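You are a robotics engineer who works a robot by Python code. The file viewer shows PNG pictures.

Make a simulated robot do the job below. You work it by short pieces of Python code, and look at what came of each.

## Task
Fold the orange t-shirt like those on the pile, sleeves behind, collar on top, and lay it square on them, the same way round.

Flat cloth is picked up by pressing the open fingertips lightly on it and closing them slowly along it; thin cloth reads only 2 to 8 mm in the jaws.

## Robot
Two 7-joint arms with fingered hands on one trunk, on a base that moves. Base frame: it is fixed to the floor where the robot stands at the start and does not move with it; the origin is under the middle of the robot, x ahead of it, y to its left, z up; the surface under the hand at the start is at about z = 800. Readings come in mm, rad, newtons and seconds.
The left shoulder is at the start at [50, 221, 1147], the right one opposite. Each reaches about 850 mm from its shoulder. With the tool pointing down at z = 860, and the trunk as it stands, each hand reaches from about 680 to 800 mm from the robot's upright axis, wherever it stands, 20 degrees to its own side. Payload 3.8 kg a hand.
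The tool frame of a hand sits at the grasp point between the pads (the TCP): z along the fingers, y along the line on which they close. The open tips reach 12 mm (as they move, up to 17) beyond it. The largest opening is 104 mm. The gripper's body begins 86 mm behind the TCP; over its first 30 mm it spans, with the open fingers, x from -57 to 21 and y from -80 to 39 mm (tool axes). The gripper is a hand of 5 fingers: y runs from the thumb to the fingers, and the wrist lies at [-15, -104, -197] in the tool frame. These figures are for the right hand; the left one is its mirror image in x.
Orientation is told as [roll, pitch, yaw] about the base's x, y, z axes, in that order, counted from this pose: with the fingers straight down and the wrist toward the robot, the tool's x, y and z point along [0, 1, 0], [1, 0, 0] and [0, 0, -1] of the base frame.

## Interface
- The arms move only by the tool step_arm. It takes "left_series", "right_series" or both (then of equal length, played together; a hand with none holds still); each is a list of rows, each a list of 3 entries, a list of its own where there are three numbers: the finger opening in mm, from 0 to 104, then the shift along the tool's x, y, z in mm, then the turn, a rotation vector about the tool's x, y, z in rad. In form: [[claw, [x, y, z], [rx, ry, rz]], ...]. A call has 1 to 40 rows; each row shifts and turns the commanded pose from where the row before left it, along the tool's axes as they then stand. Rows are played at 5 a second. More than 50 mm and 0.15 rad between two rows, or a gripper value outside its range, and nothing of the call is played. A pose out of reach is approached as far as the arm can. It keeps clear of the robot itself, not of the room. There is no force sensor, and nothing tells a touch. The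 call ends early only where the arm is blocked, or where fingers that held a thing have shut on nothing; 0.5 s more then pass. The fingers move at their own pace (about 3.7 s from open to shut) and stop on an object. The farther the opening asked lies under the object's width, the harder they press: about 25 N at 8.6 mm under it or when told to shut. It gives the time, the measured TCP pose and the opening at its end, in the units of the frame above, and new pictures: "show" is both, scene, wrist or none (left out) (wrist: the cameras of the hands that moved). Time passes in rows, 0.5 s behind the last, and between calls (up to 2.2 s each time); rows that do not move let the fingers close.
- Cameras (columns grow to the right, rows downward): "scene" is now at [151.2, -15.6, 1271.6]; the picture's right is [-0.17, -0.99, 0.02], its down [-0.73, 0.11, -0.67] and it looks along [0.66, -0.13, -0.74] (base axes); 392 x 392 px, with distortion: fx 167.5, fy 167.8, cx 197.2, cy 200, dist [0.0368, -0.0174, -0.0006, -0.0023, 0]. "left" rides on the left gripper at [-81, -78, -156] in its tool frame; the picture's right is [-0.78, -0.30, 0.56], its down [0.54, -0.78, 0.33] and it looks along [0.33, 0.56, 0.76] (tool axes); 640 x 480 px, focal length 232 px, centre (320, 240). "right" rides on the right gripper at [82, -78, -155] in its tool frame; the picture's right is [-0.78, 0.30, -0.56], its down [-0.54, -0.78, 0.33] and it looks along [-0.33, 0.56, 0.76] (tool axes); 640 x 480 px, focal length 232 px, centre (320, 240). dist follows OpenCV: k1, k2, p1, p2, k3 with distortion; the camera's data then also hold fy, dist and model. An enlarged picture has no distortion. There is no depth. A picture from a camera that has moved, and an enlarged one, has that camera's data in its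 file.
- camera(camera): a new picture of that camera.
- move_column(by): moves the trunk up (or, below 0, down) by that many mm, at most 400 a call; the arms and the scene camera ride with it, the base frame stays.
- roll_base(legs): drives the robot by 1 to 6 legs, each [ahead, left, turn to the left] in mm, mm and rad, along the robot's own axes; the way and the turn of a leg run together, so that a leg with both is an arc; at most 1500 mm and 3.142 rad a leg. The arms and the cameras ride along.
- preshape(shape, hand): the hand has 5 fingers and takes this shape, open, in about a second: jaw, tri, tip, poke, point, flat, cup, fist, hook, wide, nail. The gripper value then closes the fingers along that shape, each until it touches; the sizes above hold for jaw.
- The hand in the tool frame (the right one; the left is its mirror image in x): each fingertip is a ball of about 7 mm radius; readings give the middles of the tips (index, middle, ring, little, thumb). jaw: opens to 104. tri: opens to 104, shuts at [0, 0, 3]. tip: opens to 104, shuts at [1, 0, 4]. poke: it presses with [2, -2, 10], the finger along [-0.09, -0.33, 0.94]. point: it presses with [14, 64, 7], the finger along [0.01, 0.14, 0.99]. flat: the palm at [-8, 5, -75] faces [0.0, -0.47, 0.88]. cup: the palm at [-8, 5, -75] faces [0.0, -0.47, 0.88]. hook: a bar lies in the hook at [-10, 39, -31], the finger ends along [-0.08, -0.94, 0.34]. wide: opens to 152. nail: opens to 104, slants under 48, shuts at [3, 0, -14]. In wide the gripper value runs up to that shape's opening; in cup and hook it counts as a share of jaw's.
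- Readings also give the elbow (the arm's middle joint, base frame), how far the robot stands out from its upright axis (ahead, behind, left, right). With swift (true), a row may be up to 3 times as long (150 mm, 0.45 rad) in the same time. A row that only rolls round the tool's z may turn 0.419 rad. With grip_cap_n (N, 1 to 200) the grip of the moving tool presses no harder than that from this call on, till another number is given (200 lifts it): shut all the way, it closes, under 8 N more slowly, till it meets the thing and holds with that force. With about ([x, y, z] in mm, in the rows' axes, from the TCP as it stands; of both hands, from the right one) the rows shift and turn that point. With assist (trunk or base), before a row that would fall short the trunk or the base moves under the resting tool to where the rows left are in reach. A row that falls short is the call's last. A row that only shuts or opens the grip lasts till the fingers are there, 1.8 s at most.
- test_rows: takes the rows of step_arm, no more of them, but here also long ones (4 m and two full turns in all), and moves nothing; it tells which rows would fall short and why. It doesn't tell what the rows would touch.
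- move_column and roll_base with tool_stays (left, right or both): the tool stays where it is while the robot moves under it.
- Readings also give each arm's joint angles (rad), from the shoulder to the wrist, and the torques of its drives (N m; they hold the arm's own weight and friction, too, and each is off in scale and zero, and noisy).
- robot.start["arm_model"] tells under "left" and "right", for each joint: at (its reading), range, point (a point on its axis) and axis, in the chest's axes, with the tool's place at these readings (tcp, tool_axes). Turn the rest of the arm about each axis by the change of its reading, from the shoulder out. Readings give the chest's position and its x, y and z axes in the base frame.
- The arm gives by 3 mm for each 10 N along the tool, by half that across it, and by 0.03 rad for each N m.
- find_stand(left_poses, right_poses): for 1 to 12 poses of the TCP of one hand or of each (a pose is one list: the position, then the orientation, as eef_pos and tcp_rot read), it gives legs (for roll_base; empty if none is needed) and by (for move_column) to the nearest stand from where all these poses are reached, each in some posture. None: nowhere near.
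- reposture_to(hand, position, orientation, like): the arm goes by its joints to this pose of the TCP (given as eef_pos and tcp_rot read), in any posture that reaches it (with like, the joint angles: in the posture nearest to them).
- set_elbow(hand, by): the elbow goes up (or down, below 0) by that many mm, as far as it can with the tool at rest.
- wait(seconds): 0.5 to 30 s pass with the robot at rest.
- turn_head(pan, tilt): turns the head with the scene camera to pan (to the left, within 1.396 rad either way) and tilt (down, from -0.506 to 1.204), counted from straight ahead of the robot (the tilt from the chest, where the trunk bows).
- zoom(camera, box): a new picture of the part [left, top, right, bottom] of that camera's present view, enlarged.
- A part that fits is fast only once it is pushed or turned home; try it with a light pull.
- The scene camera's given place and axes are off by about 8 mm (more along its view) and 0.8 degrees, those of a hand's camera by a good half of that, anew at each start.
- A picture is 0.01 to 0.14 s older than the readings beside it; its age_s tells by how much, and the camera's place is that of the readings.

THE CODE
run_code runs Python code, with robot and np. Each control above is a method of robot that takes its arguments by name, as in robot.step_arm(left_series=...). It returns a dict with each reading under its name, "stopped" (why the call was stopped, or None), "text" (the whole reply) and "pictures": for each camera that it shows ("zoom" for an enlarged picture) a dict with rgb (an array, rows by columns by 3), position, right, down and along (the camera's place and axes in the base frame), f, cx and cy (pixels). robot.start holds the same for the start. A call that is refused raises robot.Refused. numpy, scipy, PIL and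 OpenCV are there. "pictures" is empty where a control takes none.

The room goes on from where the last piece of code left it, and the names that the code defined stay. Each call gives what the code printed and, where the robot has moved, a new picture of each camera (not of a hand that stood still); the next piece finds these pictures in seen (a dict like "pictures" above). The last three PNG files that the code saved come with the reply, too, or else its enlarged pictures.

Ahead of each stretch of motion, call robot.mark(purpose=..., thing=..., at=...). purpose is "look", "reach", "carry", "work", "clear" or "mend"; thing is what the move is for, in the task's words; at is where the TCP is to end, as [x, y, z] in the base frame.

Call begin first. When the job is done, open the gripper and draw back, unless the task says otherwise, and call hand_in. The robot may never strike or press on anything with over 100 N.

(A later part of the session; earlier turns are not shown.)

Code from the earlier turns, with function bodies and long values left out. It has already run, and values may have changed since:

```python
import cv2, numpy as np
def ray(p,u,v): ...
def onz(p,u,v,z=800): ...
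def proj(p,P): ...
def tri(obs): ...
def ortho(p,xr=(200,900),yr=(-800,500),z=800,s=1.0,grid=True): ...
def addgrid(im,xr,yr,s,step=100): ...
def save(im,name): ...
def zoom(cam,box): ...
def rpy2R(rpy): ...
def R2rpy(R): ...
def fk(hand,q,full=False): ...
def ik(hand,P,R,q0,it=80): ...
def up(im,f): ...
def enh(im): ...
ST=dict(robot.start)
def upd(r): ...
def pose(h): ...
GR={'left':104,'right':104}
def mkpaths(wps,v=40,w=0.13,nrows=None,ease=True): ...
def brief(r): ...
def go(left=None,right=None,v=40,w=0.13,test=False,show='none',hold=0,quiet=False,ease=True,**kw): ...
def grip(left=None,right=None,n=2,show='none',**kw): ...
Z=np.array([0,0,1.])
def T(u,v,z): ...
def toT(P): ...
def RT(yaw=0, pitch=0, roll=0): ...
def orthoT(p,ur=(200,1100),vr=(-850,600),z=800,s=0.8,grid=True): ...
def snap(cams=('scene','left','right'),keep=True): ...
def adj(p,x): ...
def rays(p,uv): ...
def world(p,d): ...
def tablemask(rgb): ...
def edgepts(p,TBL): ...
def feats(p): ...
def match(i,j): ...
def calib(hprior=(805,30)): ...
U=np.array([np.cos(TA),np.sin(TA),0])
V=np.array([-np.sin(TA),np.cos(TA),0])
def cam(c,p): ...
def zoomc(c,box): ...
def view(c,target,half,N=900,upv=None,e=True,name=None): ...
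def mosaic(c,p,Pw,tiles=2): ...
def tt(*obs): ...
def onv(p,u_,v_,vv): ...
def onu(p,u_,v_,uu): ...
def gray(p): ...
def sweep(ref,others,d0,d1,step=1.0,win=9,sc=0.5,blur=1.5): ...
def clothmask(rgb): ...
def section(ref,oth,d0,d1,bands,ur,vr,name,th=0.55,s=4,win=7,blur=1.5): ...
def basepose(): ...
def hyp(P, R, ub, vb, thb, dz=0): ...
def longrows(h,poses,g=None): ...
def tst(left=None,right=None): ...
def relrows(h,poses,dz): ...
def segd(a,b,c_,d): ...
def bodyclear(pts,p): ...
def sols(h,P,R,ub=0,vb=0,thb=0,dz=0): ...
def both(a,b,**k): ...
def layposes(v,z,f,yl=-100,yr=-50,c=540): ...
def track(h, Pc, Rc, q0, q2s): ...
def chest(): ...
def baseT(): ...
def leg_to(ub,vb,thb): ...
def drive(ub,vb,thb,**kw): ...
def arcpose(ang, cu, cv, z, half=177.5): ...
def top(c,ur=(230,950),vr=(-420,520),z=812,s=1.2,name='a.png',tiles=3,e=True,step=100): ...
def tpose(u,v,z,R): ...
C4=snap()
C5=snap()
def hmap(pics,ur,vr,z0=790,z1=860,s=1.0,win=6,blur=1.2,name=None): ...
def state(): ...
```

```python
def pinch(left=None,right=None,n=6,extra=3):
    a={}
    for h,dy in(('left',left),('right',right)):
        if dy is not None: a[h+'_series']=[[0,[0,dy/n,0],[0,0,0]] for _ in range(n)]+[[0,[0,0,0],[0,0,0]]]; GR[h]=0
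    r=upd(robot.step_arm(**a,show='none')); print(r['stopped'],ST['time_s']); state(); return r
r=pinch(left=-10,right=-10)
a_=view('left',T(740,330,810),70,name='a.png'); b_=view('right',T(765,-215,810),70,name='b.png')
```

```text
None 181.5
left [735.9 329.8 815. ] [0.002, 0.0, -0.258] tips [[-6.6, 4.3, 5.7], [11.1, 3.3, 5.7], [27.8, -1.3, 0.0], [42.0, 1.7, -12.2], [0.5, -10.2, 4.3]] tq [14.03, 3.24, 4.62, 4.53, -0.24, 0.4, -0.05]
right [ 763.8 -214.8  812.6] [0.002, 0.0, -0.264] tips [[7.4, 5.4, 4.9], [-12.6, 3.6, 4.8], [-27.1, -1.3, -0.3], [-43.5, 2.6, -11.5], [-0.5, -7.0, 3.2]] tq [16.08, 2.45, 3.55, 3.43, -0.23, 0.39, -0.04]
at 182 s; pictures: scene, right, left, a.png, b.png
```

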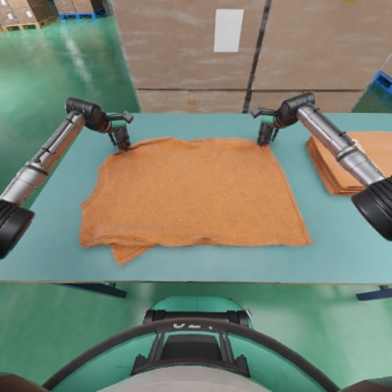

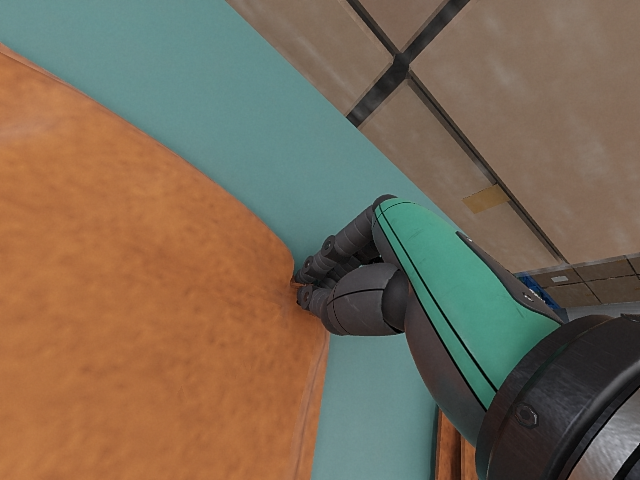

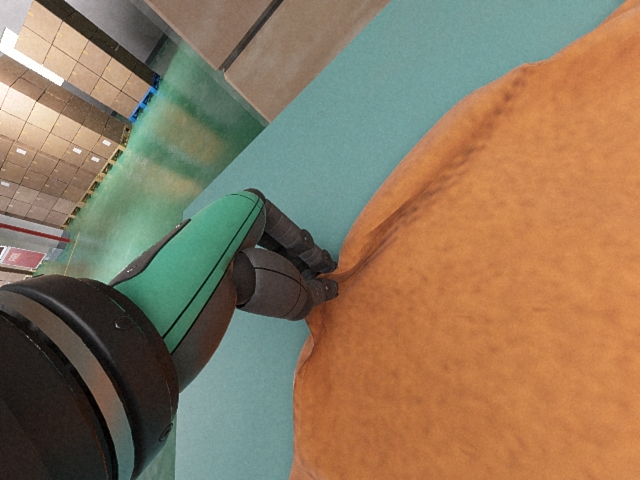

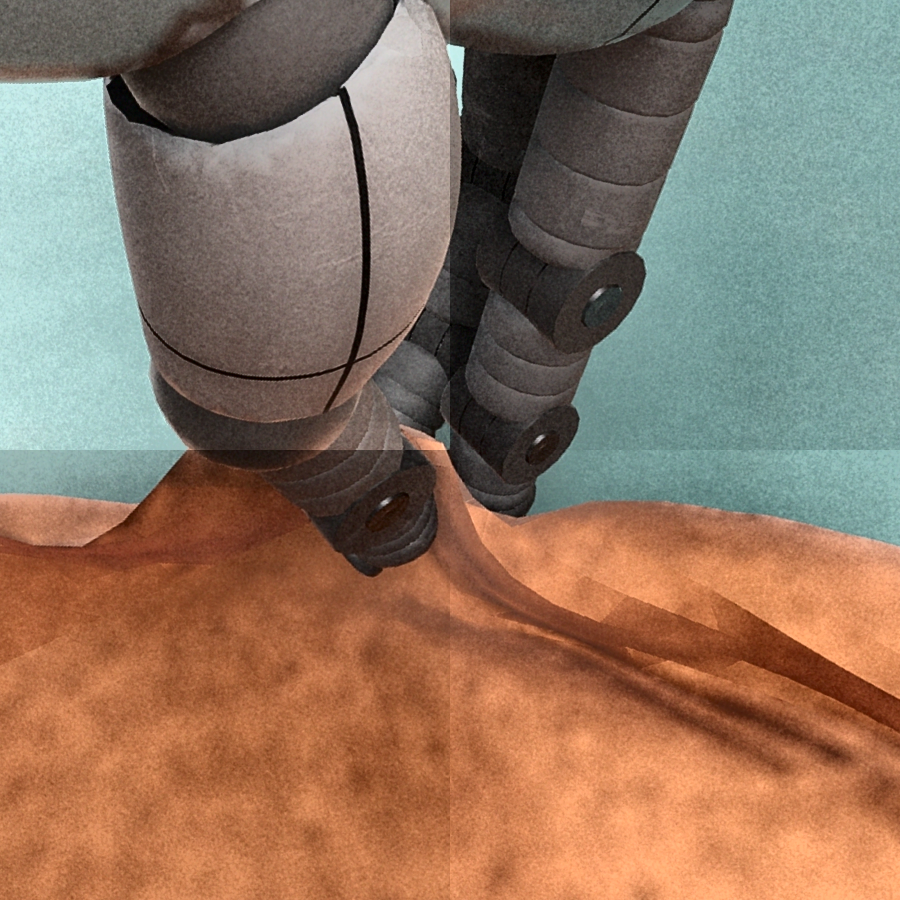

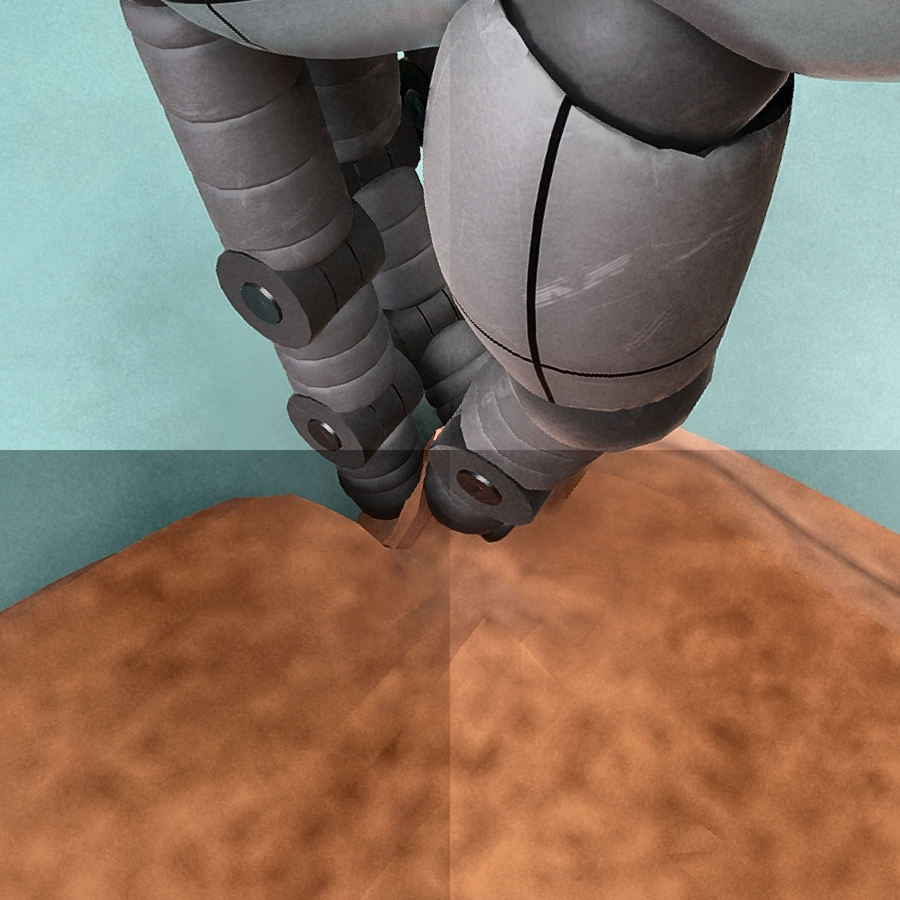

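```python
robot.mark(purpose='work',thing='orange t-shirt (far side fold)',at=T(630,330,830).tolist())
r=go(left=[(T(722,330,855),RT(0),0),(T(672,330,900),RT(0,-5),0)],right=[(T(750,-215,848),RT(0),0),(T(700,-215,885),RT(0,-5),0)],v=16,quiet=True); state()
a_=view('scene',T(680,60,840),380,name='a.png')
b_=view('left',T(690,230,840),160,name='b.png')
c_=view('right',T(720,-150,840),140,name='c.png')
```

```text
left [672.3 330.5 897.2] [0.003, 0.086, -0.263] tips [[-6.6, 4.3, 5.7], [12.1, 2.6, 4.0], [27.8, -1.3, 0.0], [42.0, 1.7, -12.2], [-0.8, -8.4, 2.3]] tq [15.24, 4.2, 6.44, 3.41, -0.2, 0.7, -0.05]
right [ 700.5 -216.   881.8] [-0.007, 0.086, -0.262] tips [[7.4, 5.4, 4.9], [-12.9, 2.9, 3.6], [-27.1, -1.3, -0.3], [-43.5, 2.6, -11.5], [-0.9, -5.9, 2.6]] tq [17.74, 2.39, 5.99, 4.09, -0.19, 0.57, 0.01]
at 184 s; pictures: scene, right, left, a.png, b.png, c.png
```

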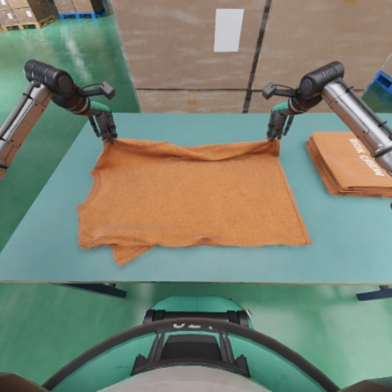

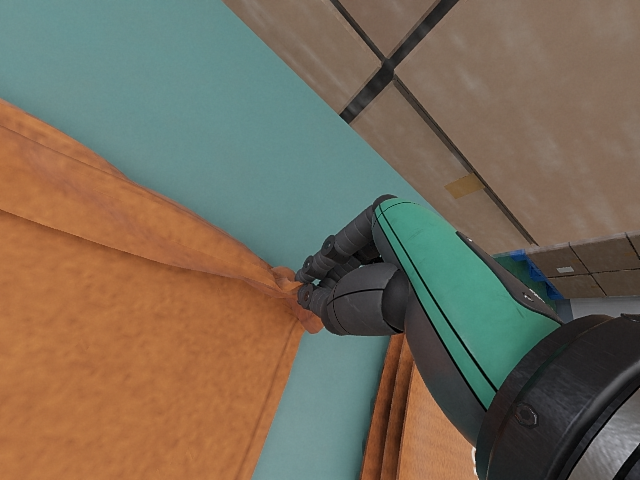

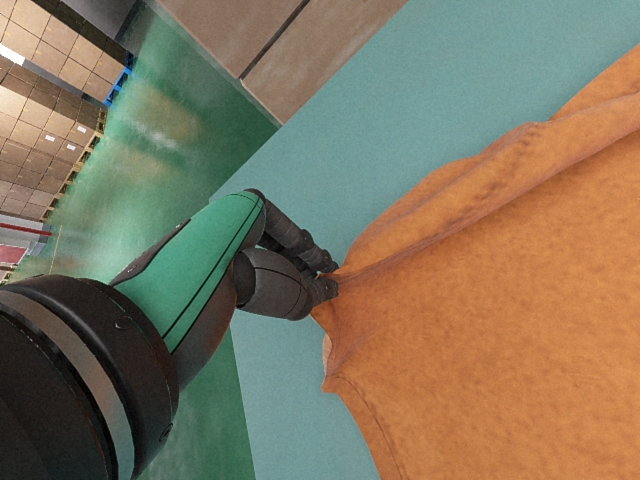

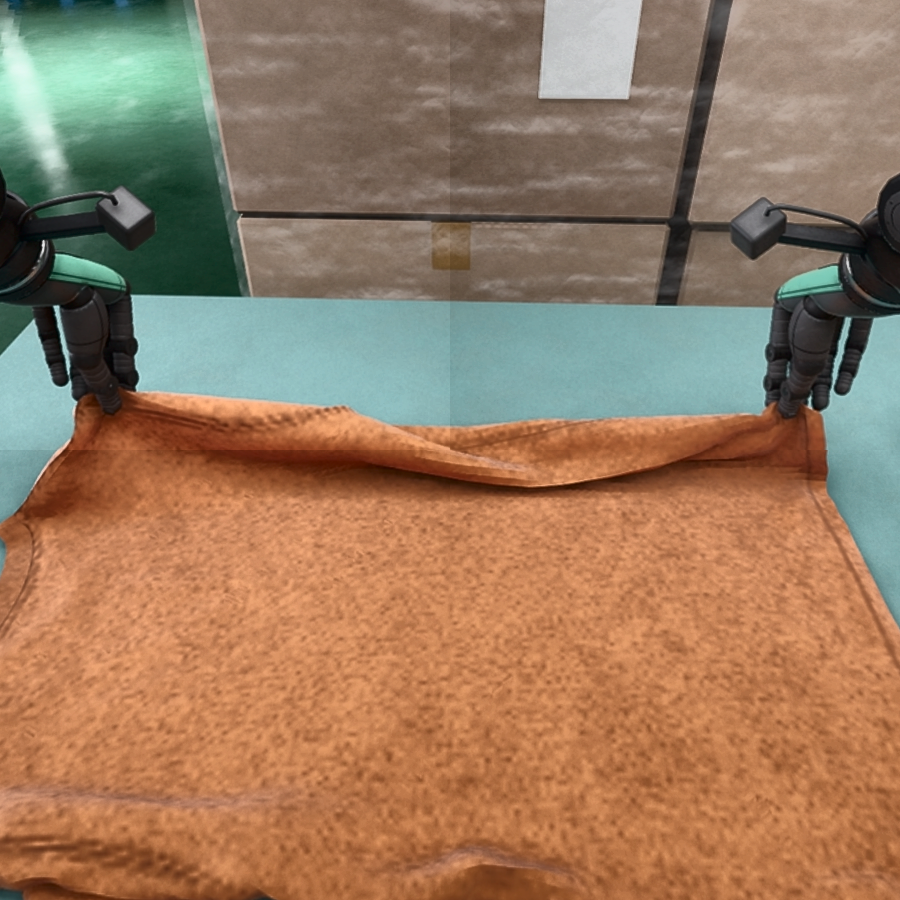

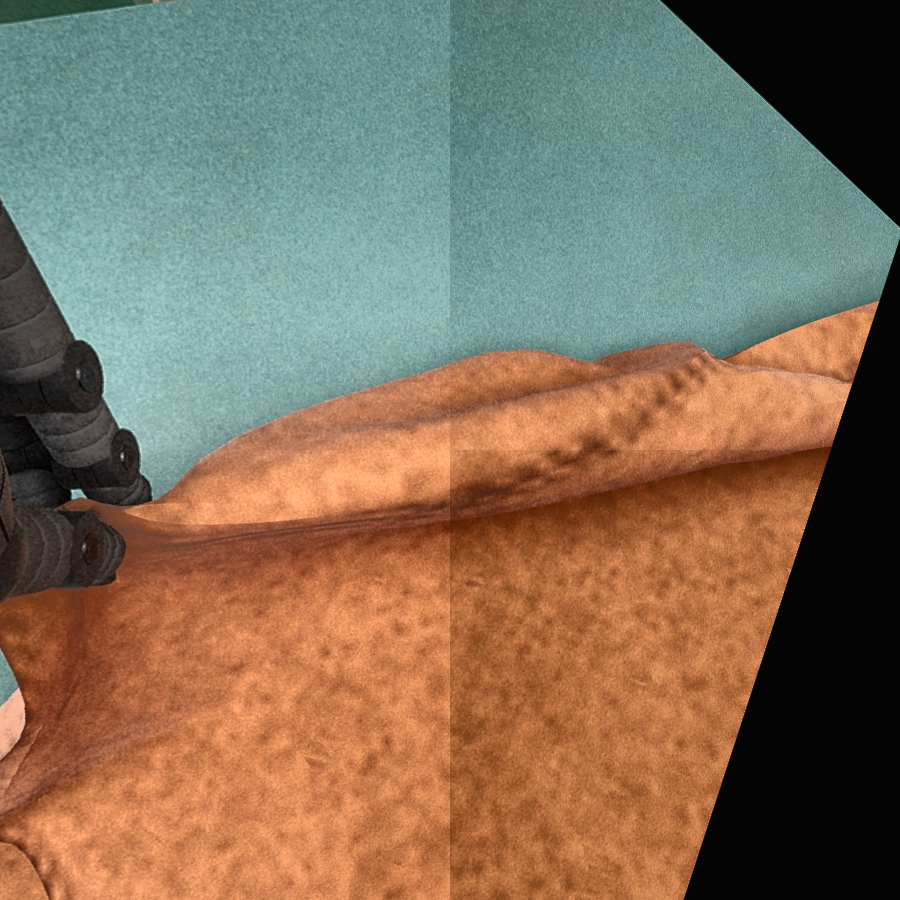

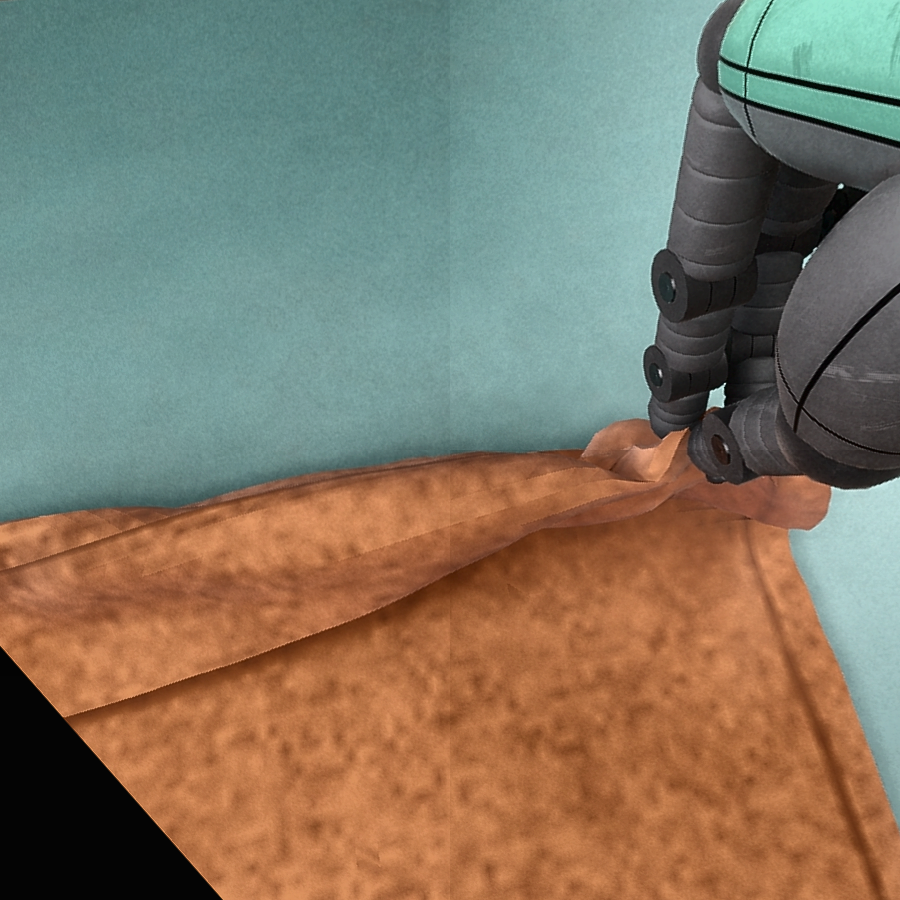

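```python
r=go(left=[(T(628,300,990),RT(0,-10,0),0)],right=[(T(690,-215,895),RT(0,-5),0)],v=22,quiet=True); state()
a_=view('scene',T(680,60,860),380,name='a.png')
b_=view('left',T(700,230,860),190,name='b.png')
c_=view('right',T(700,200,860),200,name='c.png')
```

```text
left [628.5 300.  990.3] [0.0, 0.18, -0.258] tips [[-6.6, 4.3, 5.7], [12.1, 2.6, 4.0], [27.8, -1.3, 0.0], [42.0, 1.7, -12.2], [-0.8, -8.4, 2.3]] tq [16.22, 2.1, 6.15, 3.49, -0.15, 0.48, -0.05]
right [ 690.2 -214.8  894.5] [0.002, 0.089, -0.262] tips [[7.4, 5.4, 4.9], [-12.9, 2.9, 3.6], [-27.1, -1.3, -0.3], [-43.5, 2.6, -11.5], [-0.9, -5.9, 2.6]] tq [17.99, 2.55, 5.9, 3.76, -0.36, 0.51, -0.08]
at 187 s; pictures: scene, right, left, a.png, b.png, c.png
```

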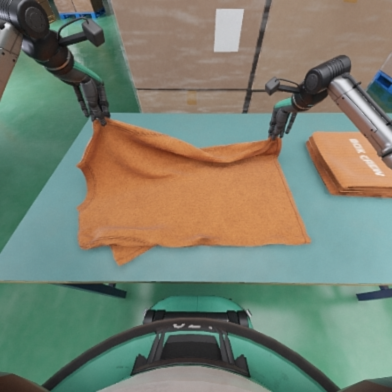

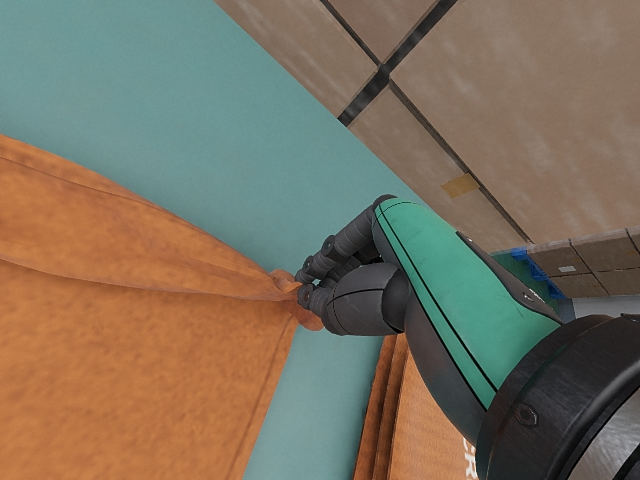

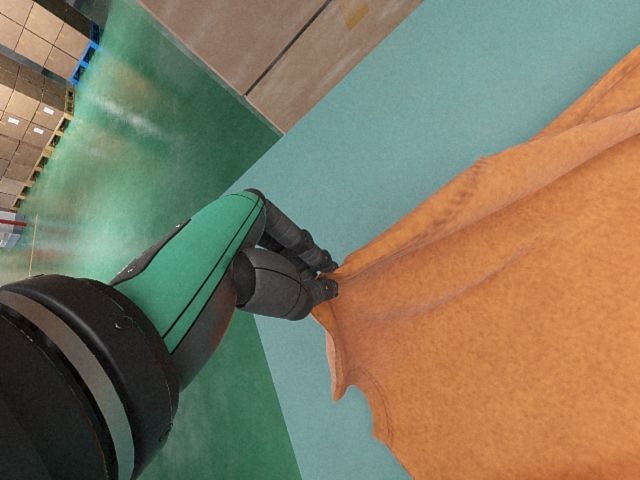

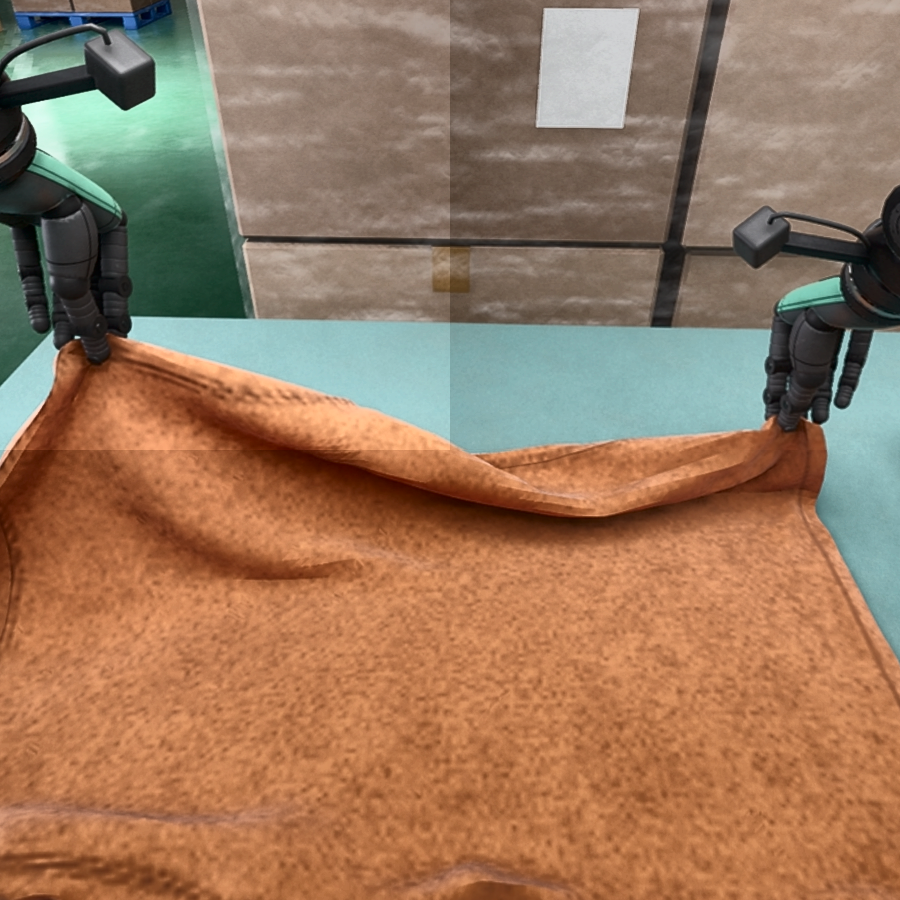

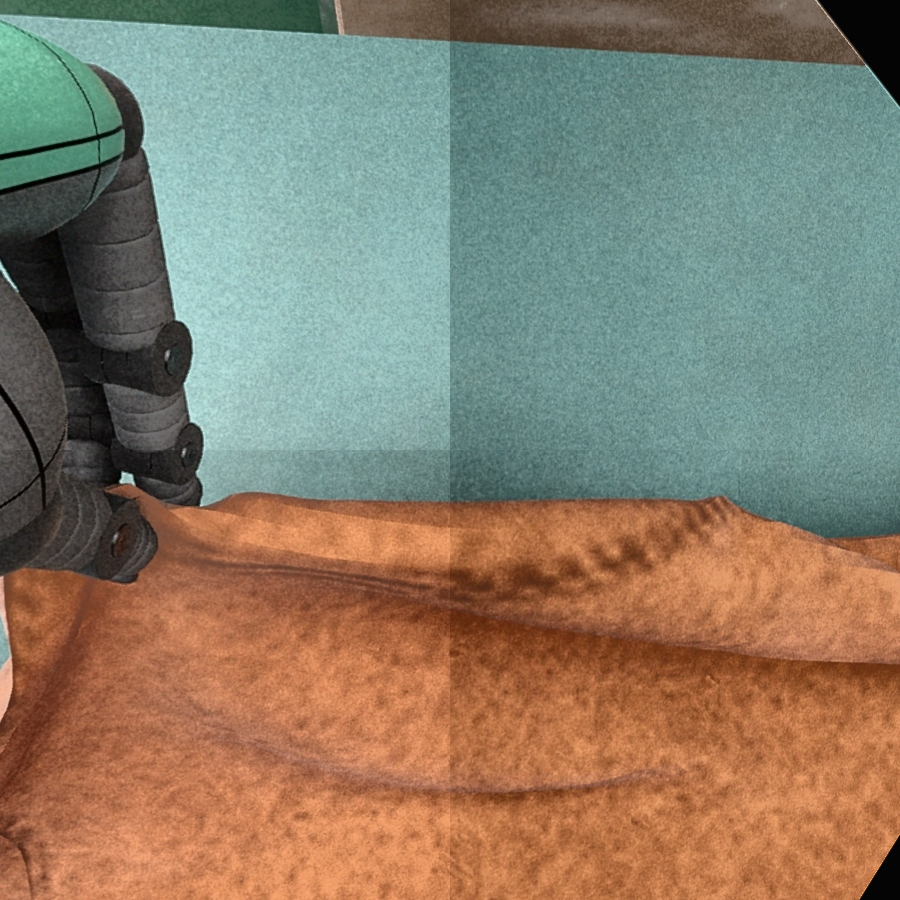

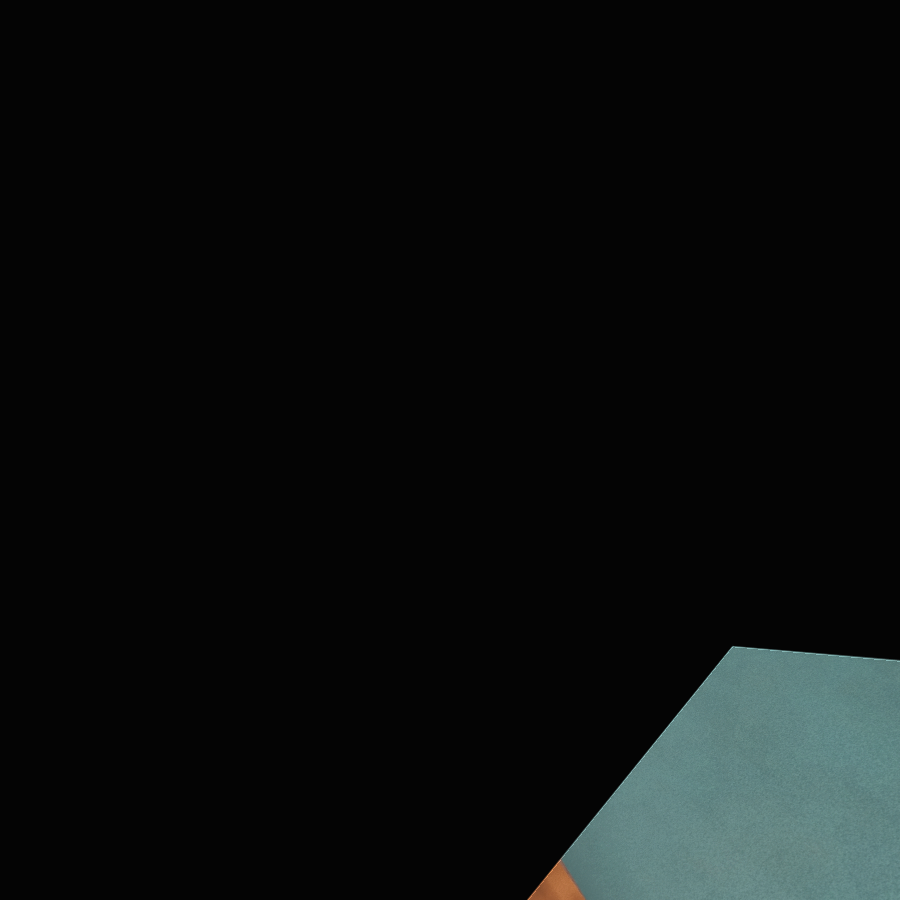

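```python
wl=[(T(620,305,965),RT(0,12),0),(T(590,320,900),RT(0,22),0),(T(560,325,845),RT(0,25),0)]
wr=[(T(685,-215,888),RT(0,0),0),(T(668,-215,865),RT(0,8),0),(T(650,-215,832),RT(0,15),0)]
r=go(left=wl,right=wr,v=20,quiet=True); state()
TOP=top('scene',z=810)
b_=view('left',T(660,220,820),190,name='b.png')
c_=view('right',T(700,-150,820),150,name='c.png')
```

```text
left [559.7 324.5 845.1] [-0.003, -0.443, -0.262] tips [[-7.7, 4.8, 4.8], [12.1, 2.6, 4.0], [27.8, -1.3, 0.0], [42.0, 1.7, -12.2], [0.0, -8.2, 2.3]] tq [7.41, 7.69, 7.07, 4.47, -0.74, 0.59, -0.05]
right [ 649.6 -214.9  832.1] [-0.002, -0.26, -0.255] tips [[7.4, 5.4, 4.9], [-12.9, 2.9, 3.6], [-27.1, -1.3, -0.3], [-43.5, 2.6, -11.5], [-0.9, -5.9, 2.6]] tq [13.46, 4.65, 6.77, 3.68, -0.43, 0.61, -0.07]
at 189 s; pictures: scene, right, left, a.png, b.png, c.png
```

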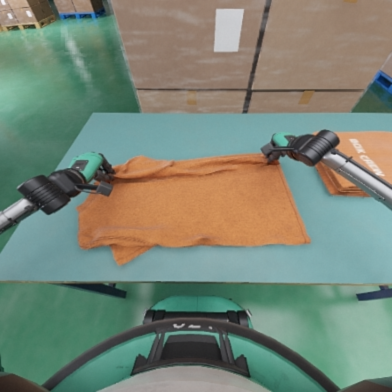

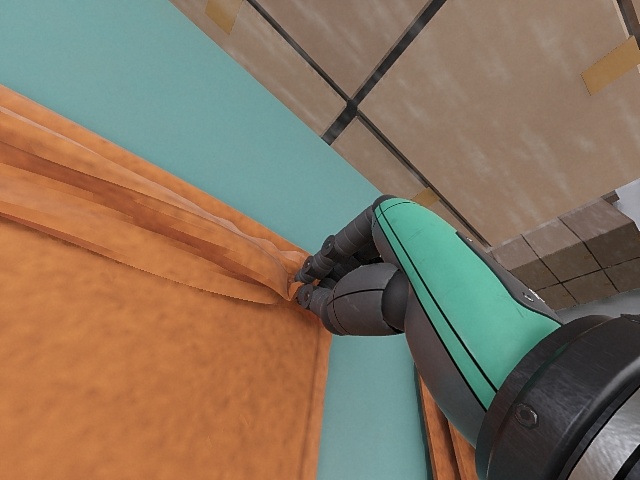

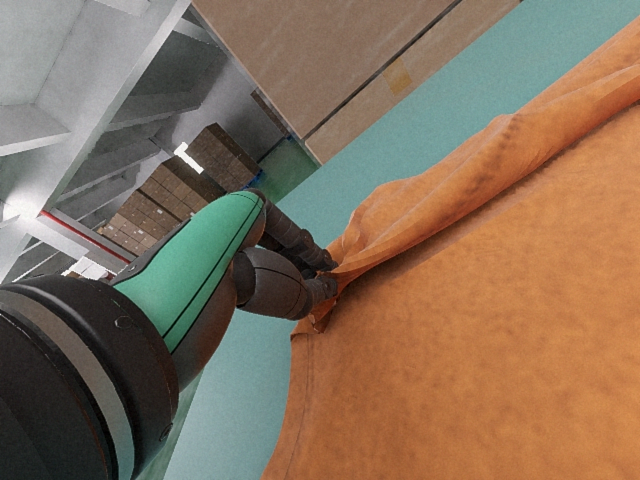

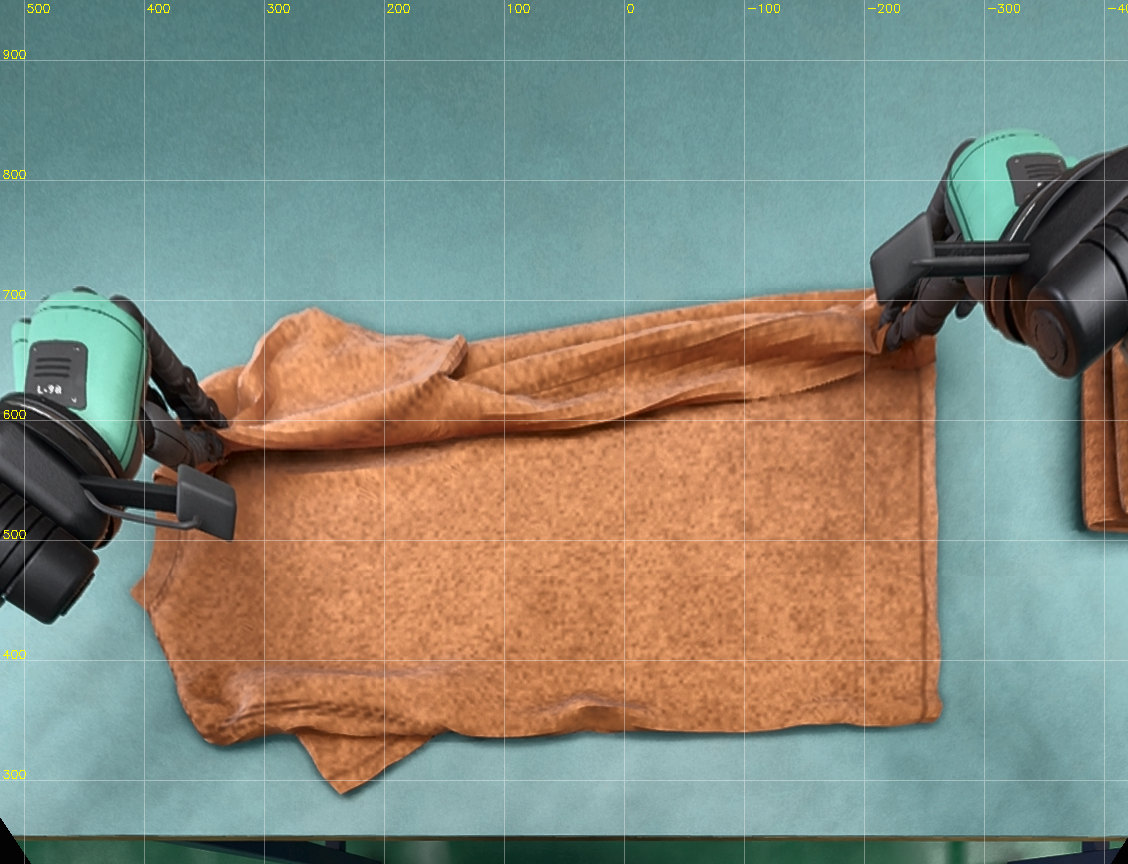

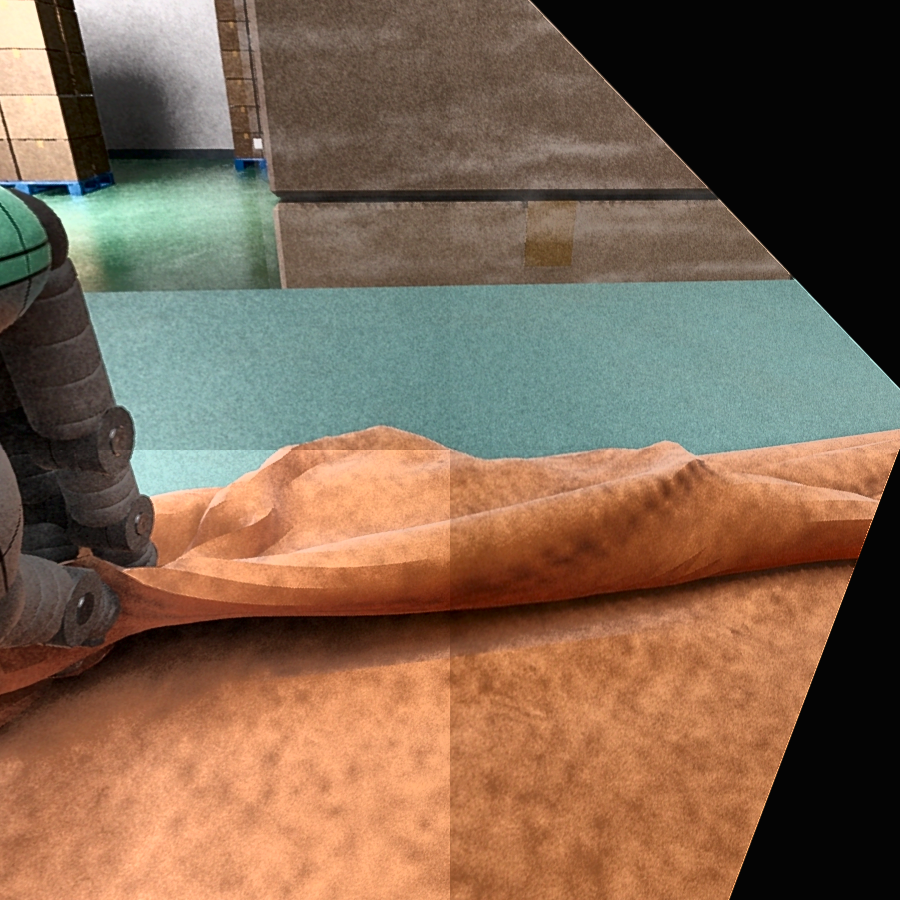

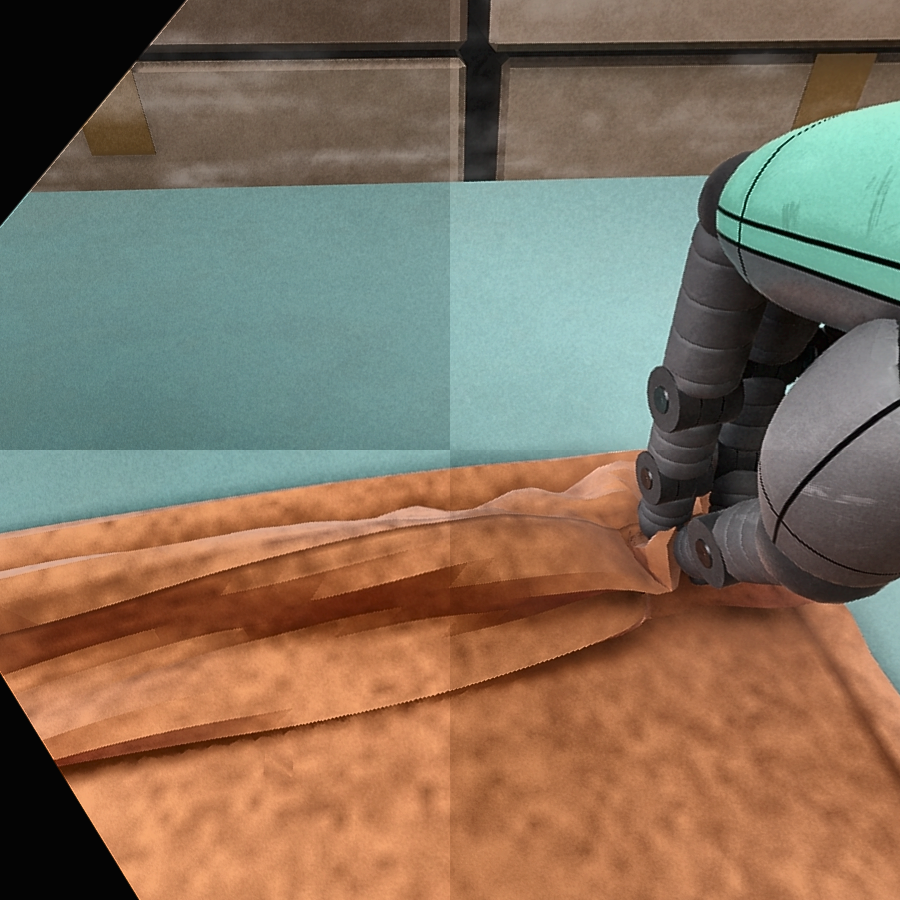

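```python
robot.mark(purpose='mend',thing='orange t-shirt (far sleeve and hem corner)',at=T(700,260,920).tolist())
r=grip(left=30,right=30,n=1)
wl=[(T(555,330,890),RT(0,20),36),(T(735,290,930),RT(0,0),36)]
wr=[(T(648,-215,875),RT(0,12),36),(T(740,-250,915),RT(0,0),36)]
r=go(left=wl,right=wr,v=30,quiet=True)
TOP=top('scene',z=810)
b_=view('left',T(650,230,820),140,name='b.png',upv=U)
c_=view('right',T(680,-190,820),110,name='c.png',upv=U)
```

```text
t=190.5 stopped=None
 left T[560.1, 324.6, 845.0] rot [-0.003, -0.443, -0.26] grip 29.5 q [0.02, 1.11, -0.22, 2.21, 0.14, -0.8, 1.02]
 right T[649.6, -214.9, 832.0] rot [-0.004, -0.258, -0.255] grip 31.0 q [0.78, 0.95, -0.79, 1.82, 0.46, -0.93, 0.83]
at 194 s; pictures: scene, right, left, a.png, b.png, c.png
```

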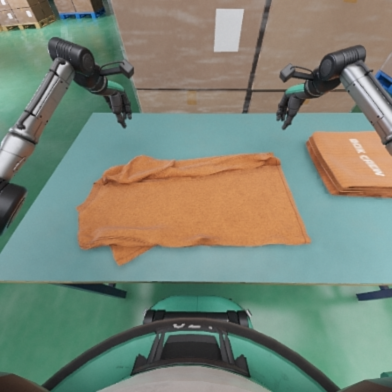

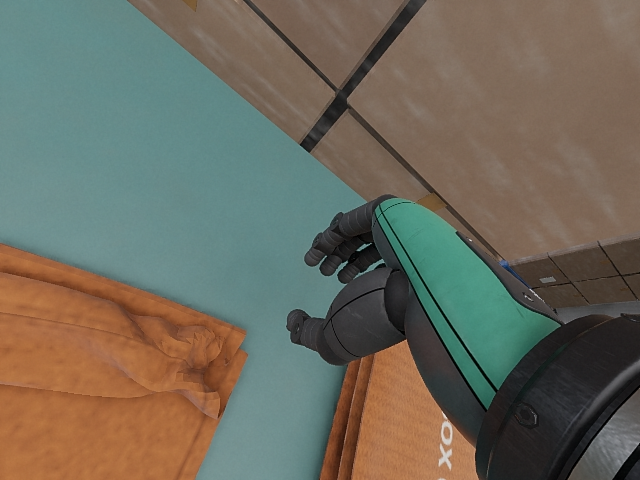

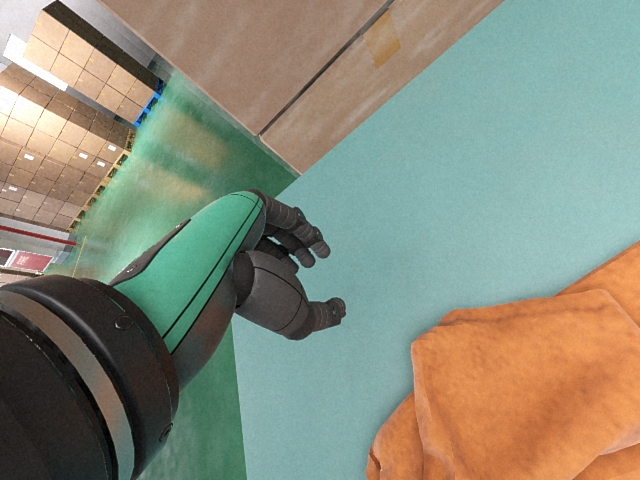

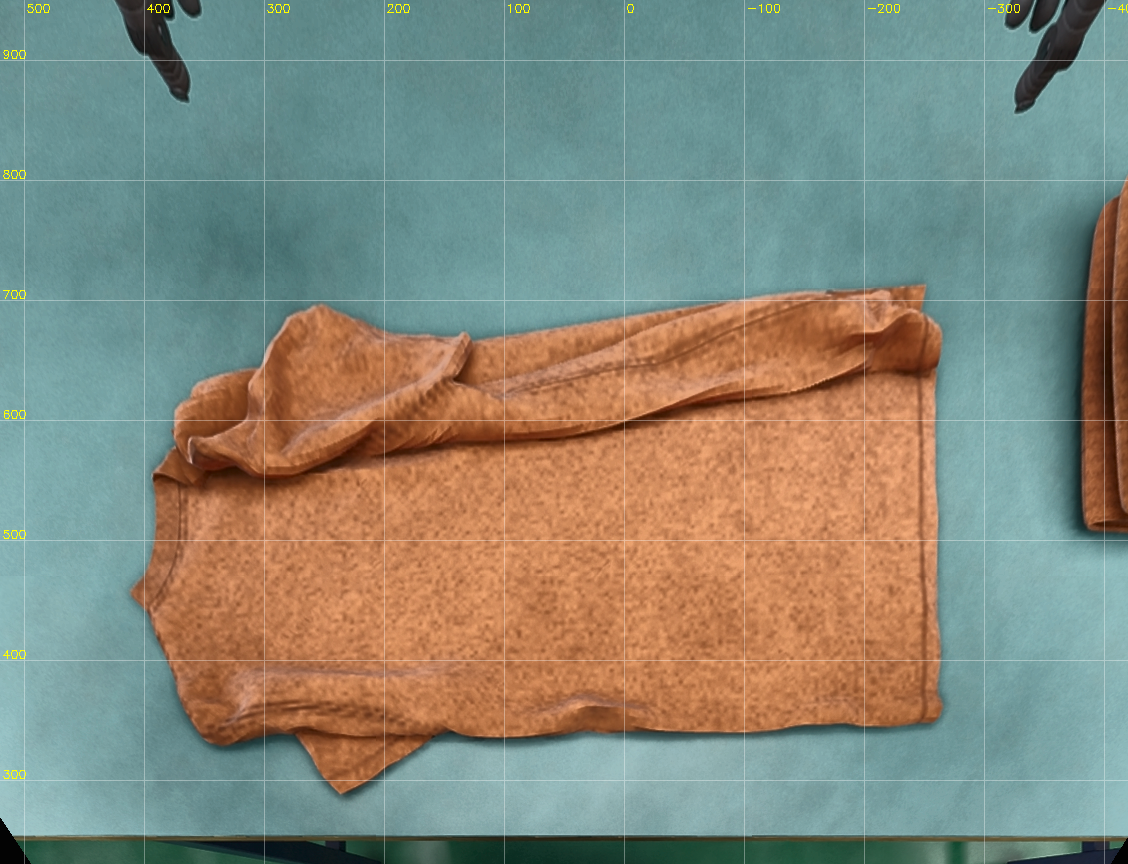

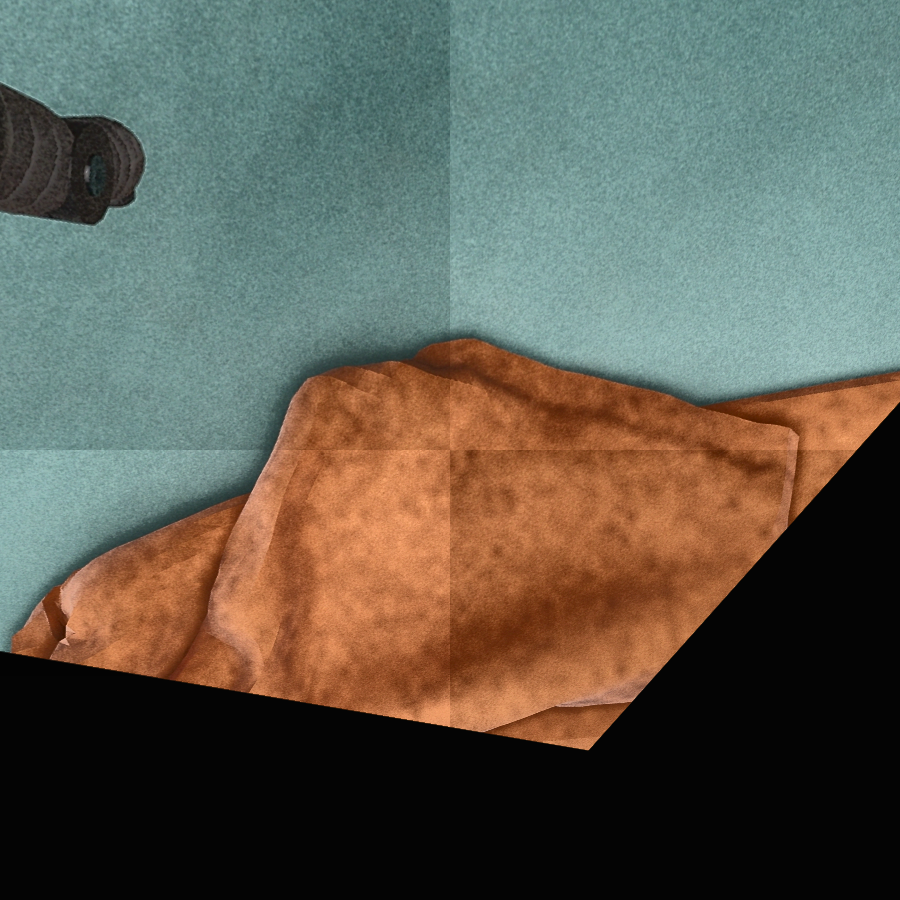

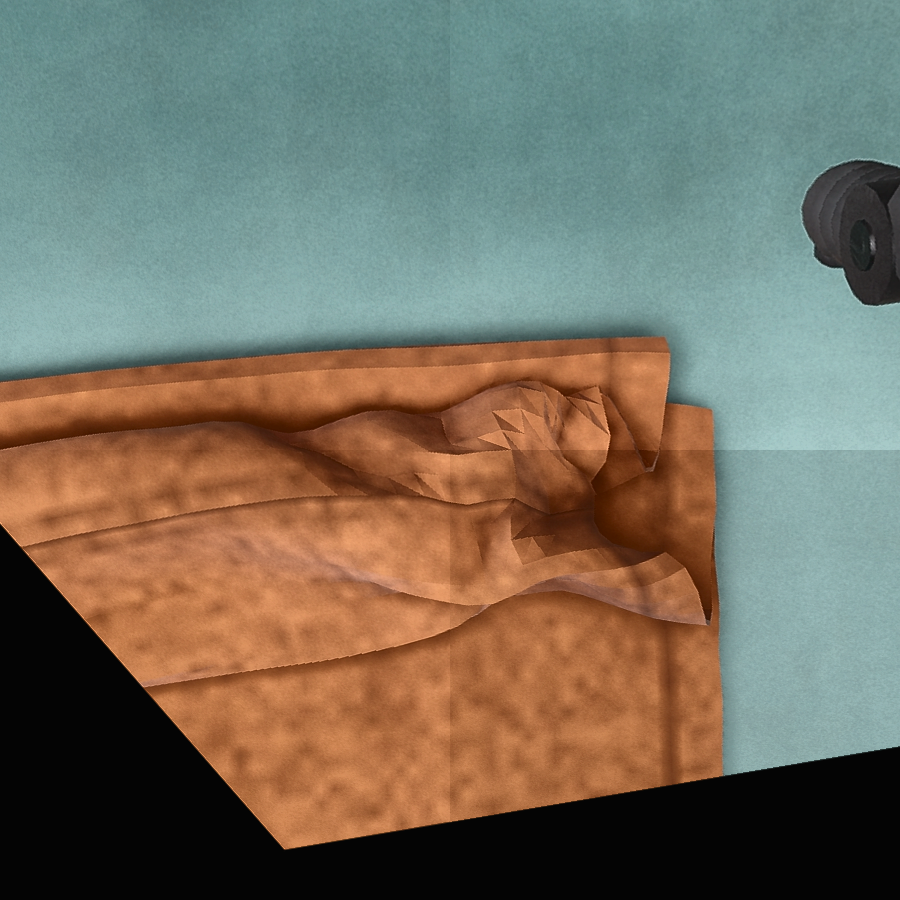

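```python
RA=view('right',T(675,-215,820),55,name='a.png',upv=U)
SA=view('scene',T(675,-215,820),70,name='b.png')
SB=view('scene',T(640,250,825),150,name='c.png')
LB=view('left',T(650,230,820),140,upv=U)
```

```text
at 194 s; pictures: a.png, b.png, c.png
```

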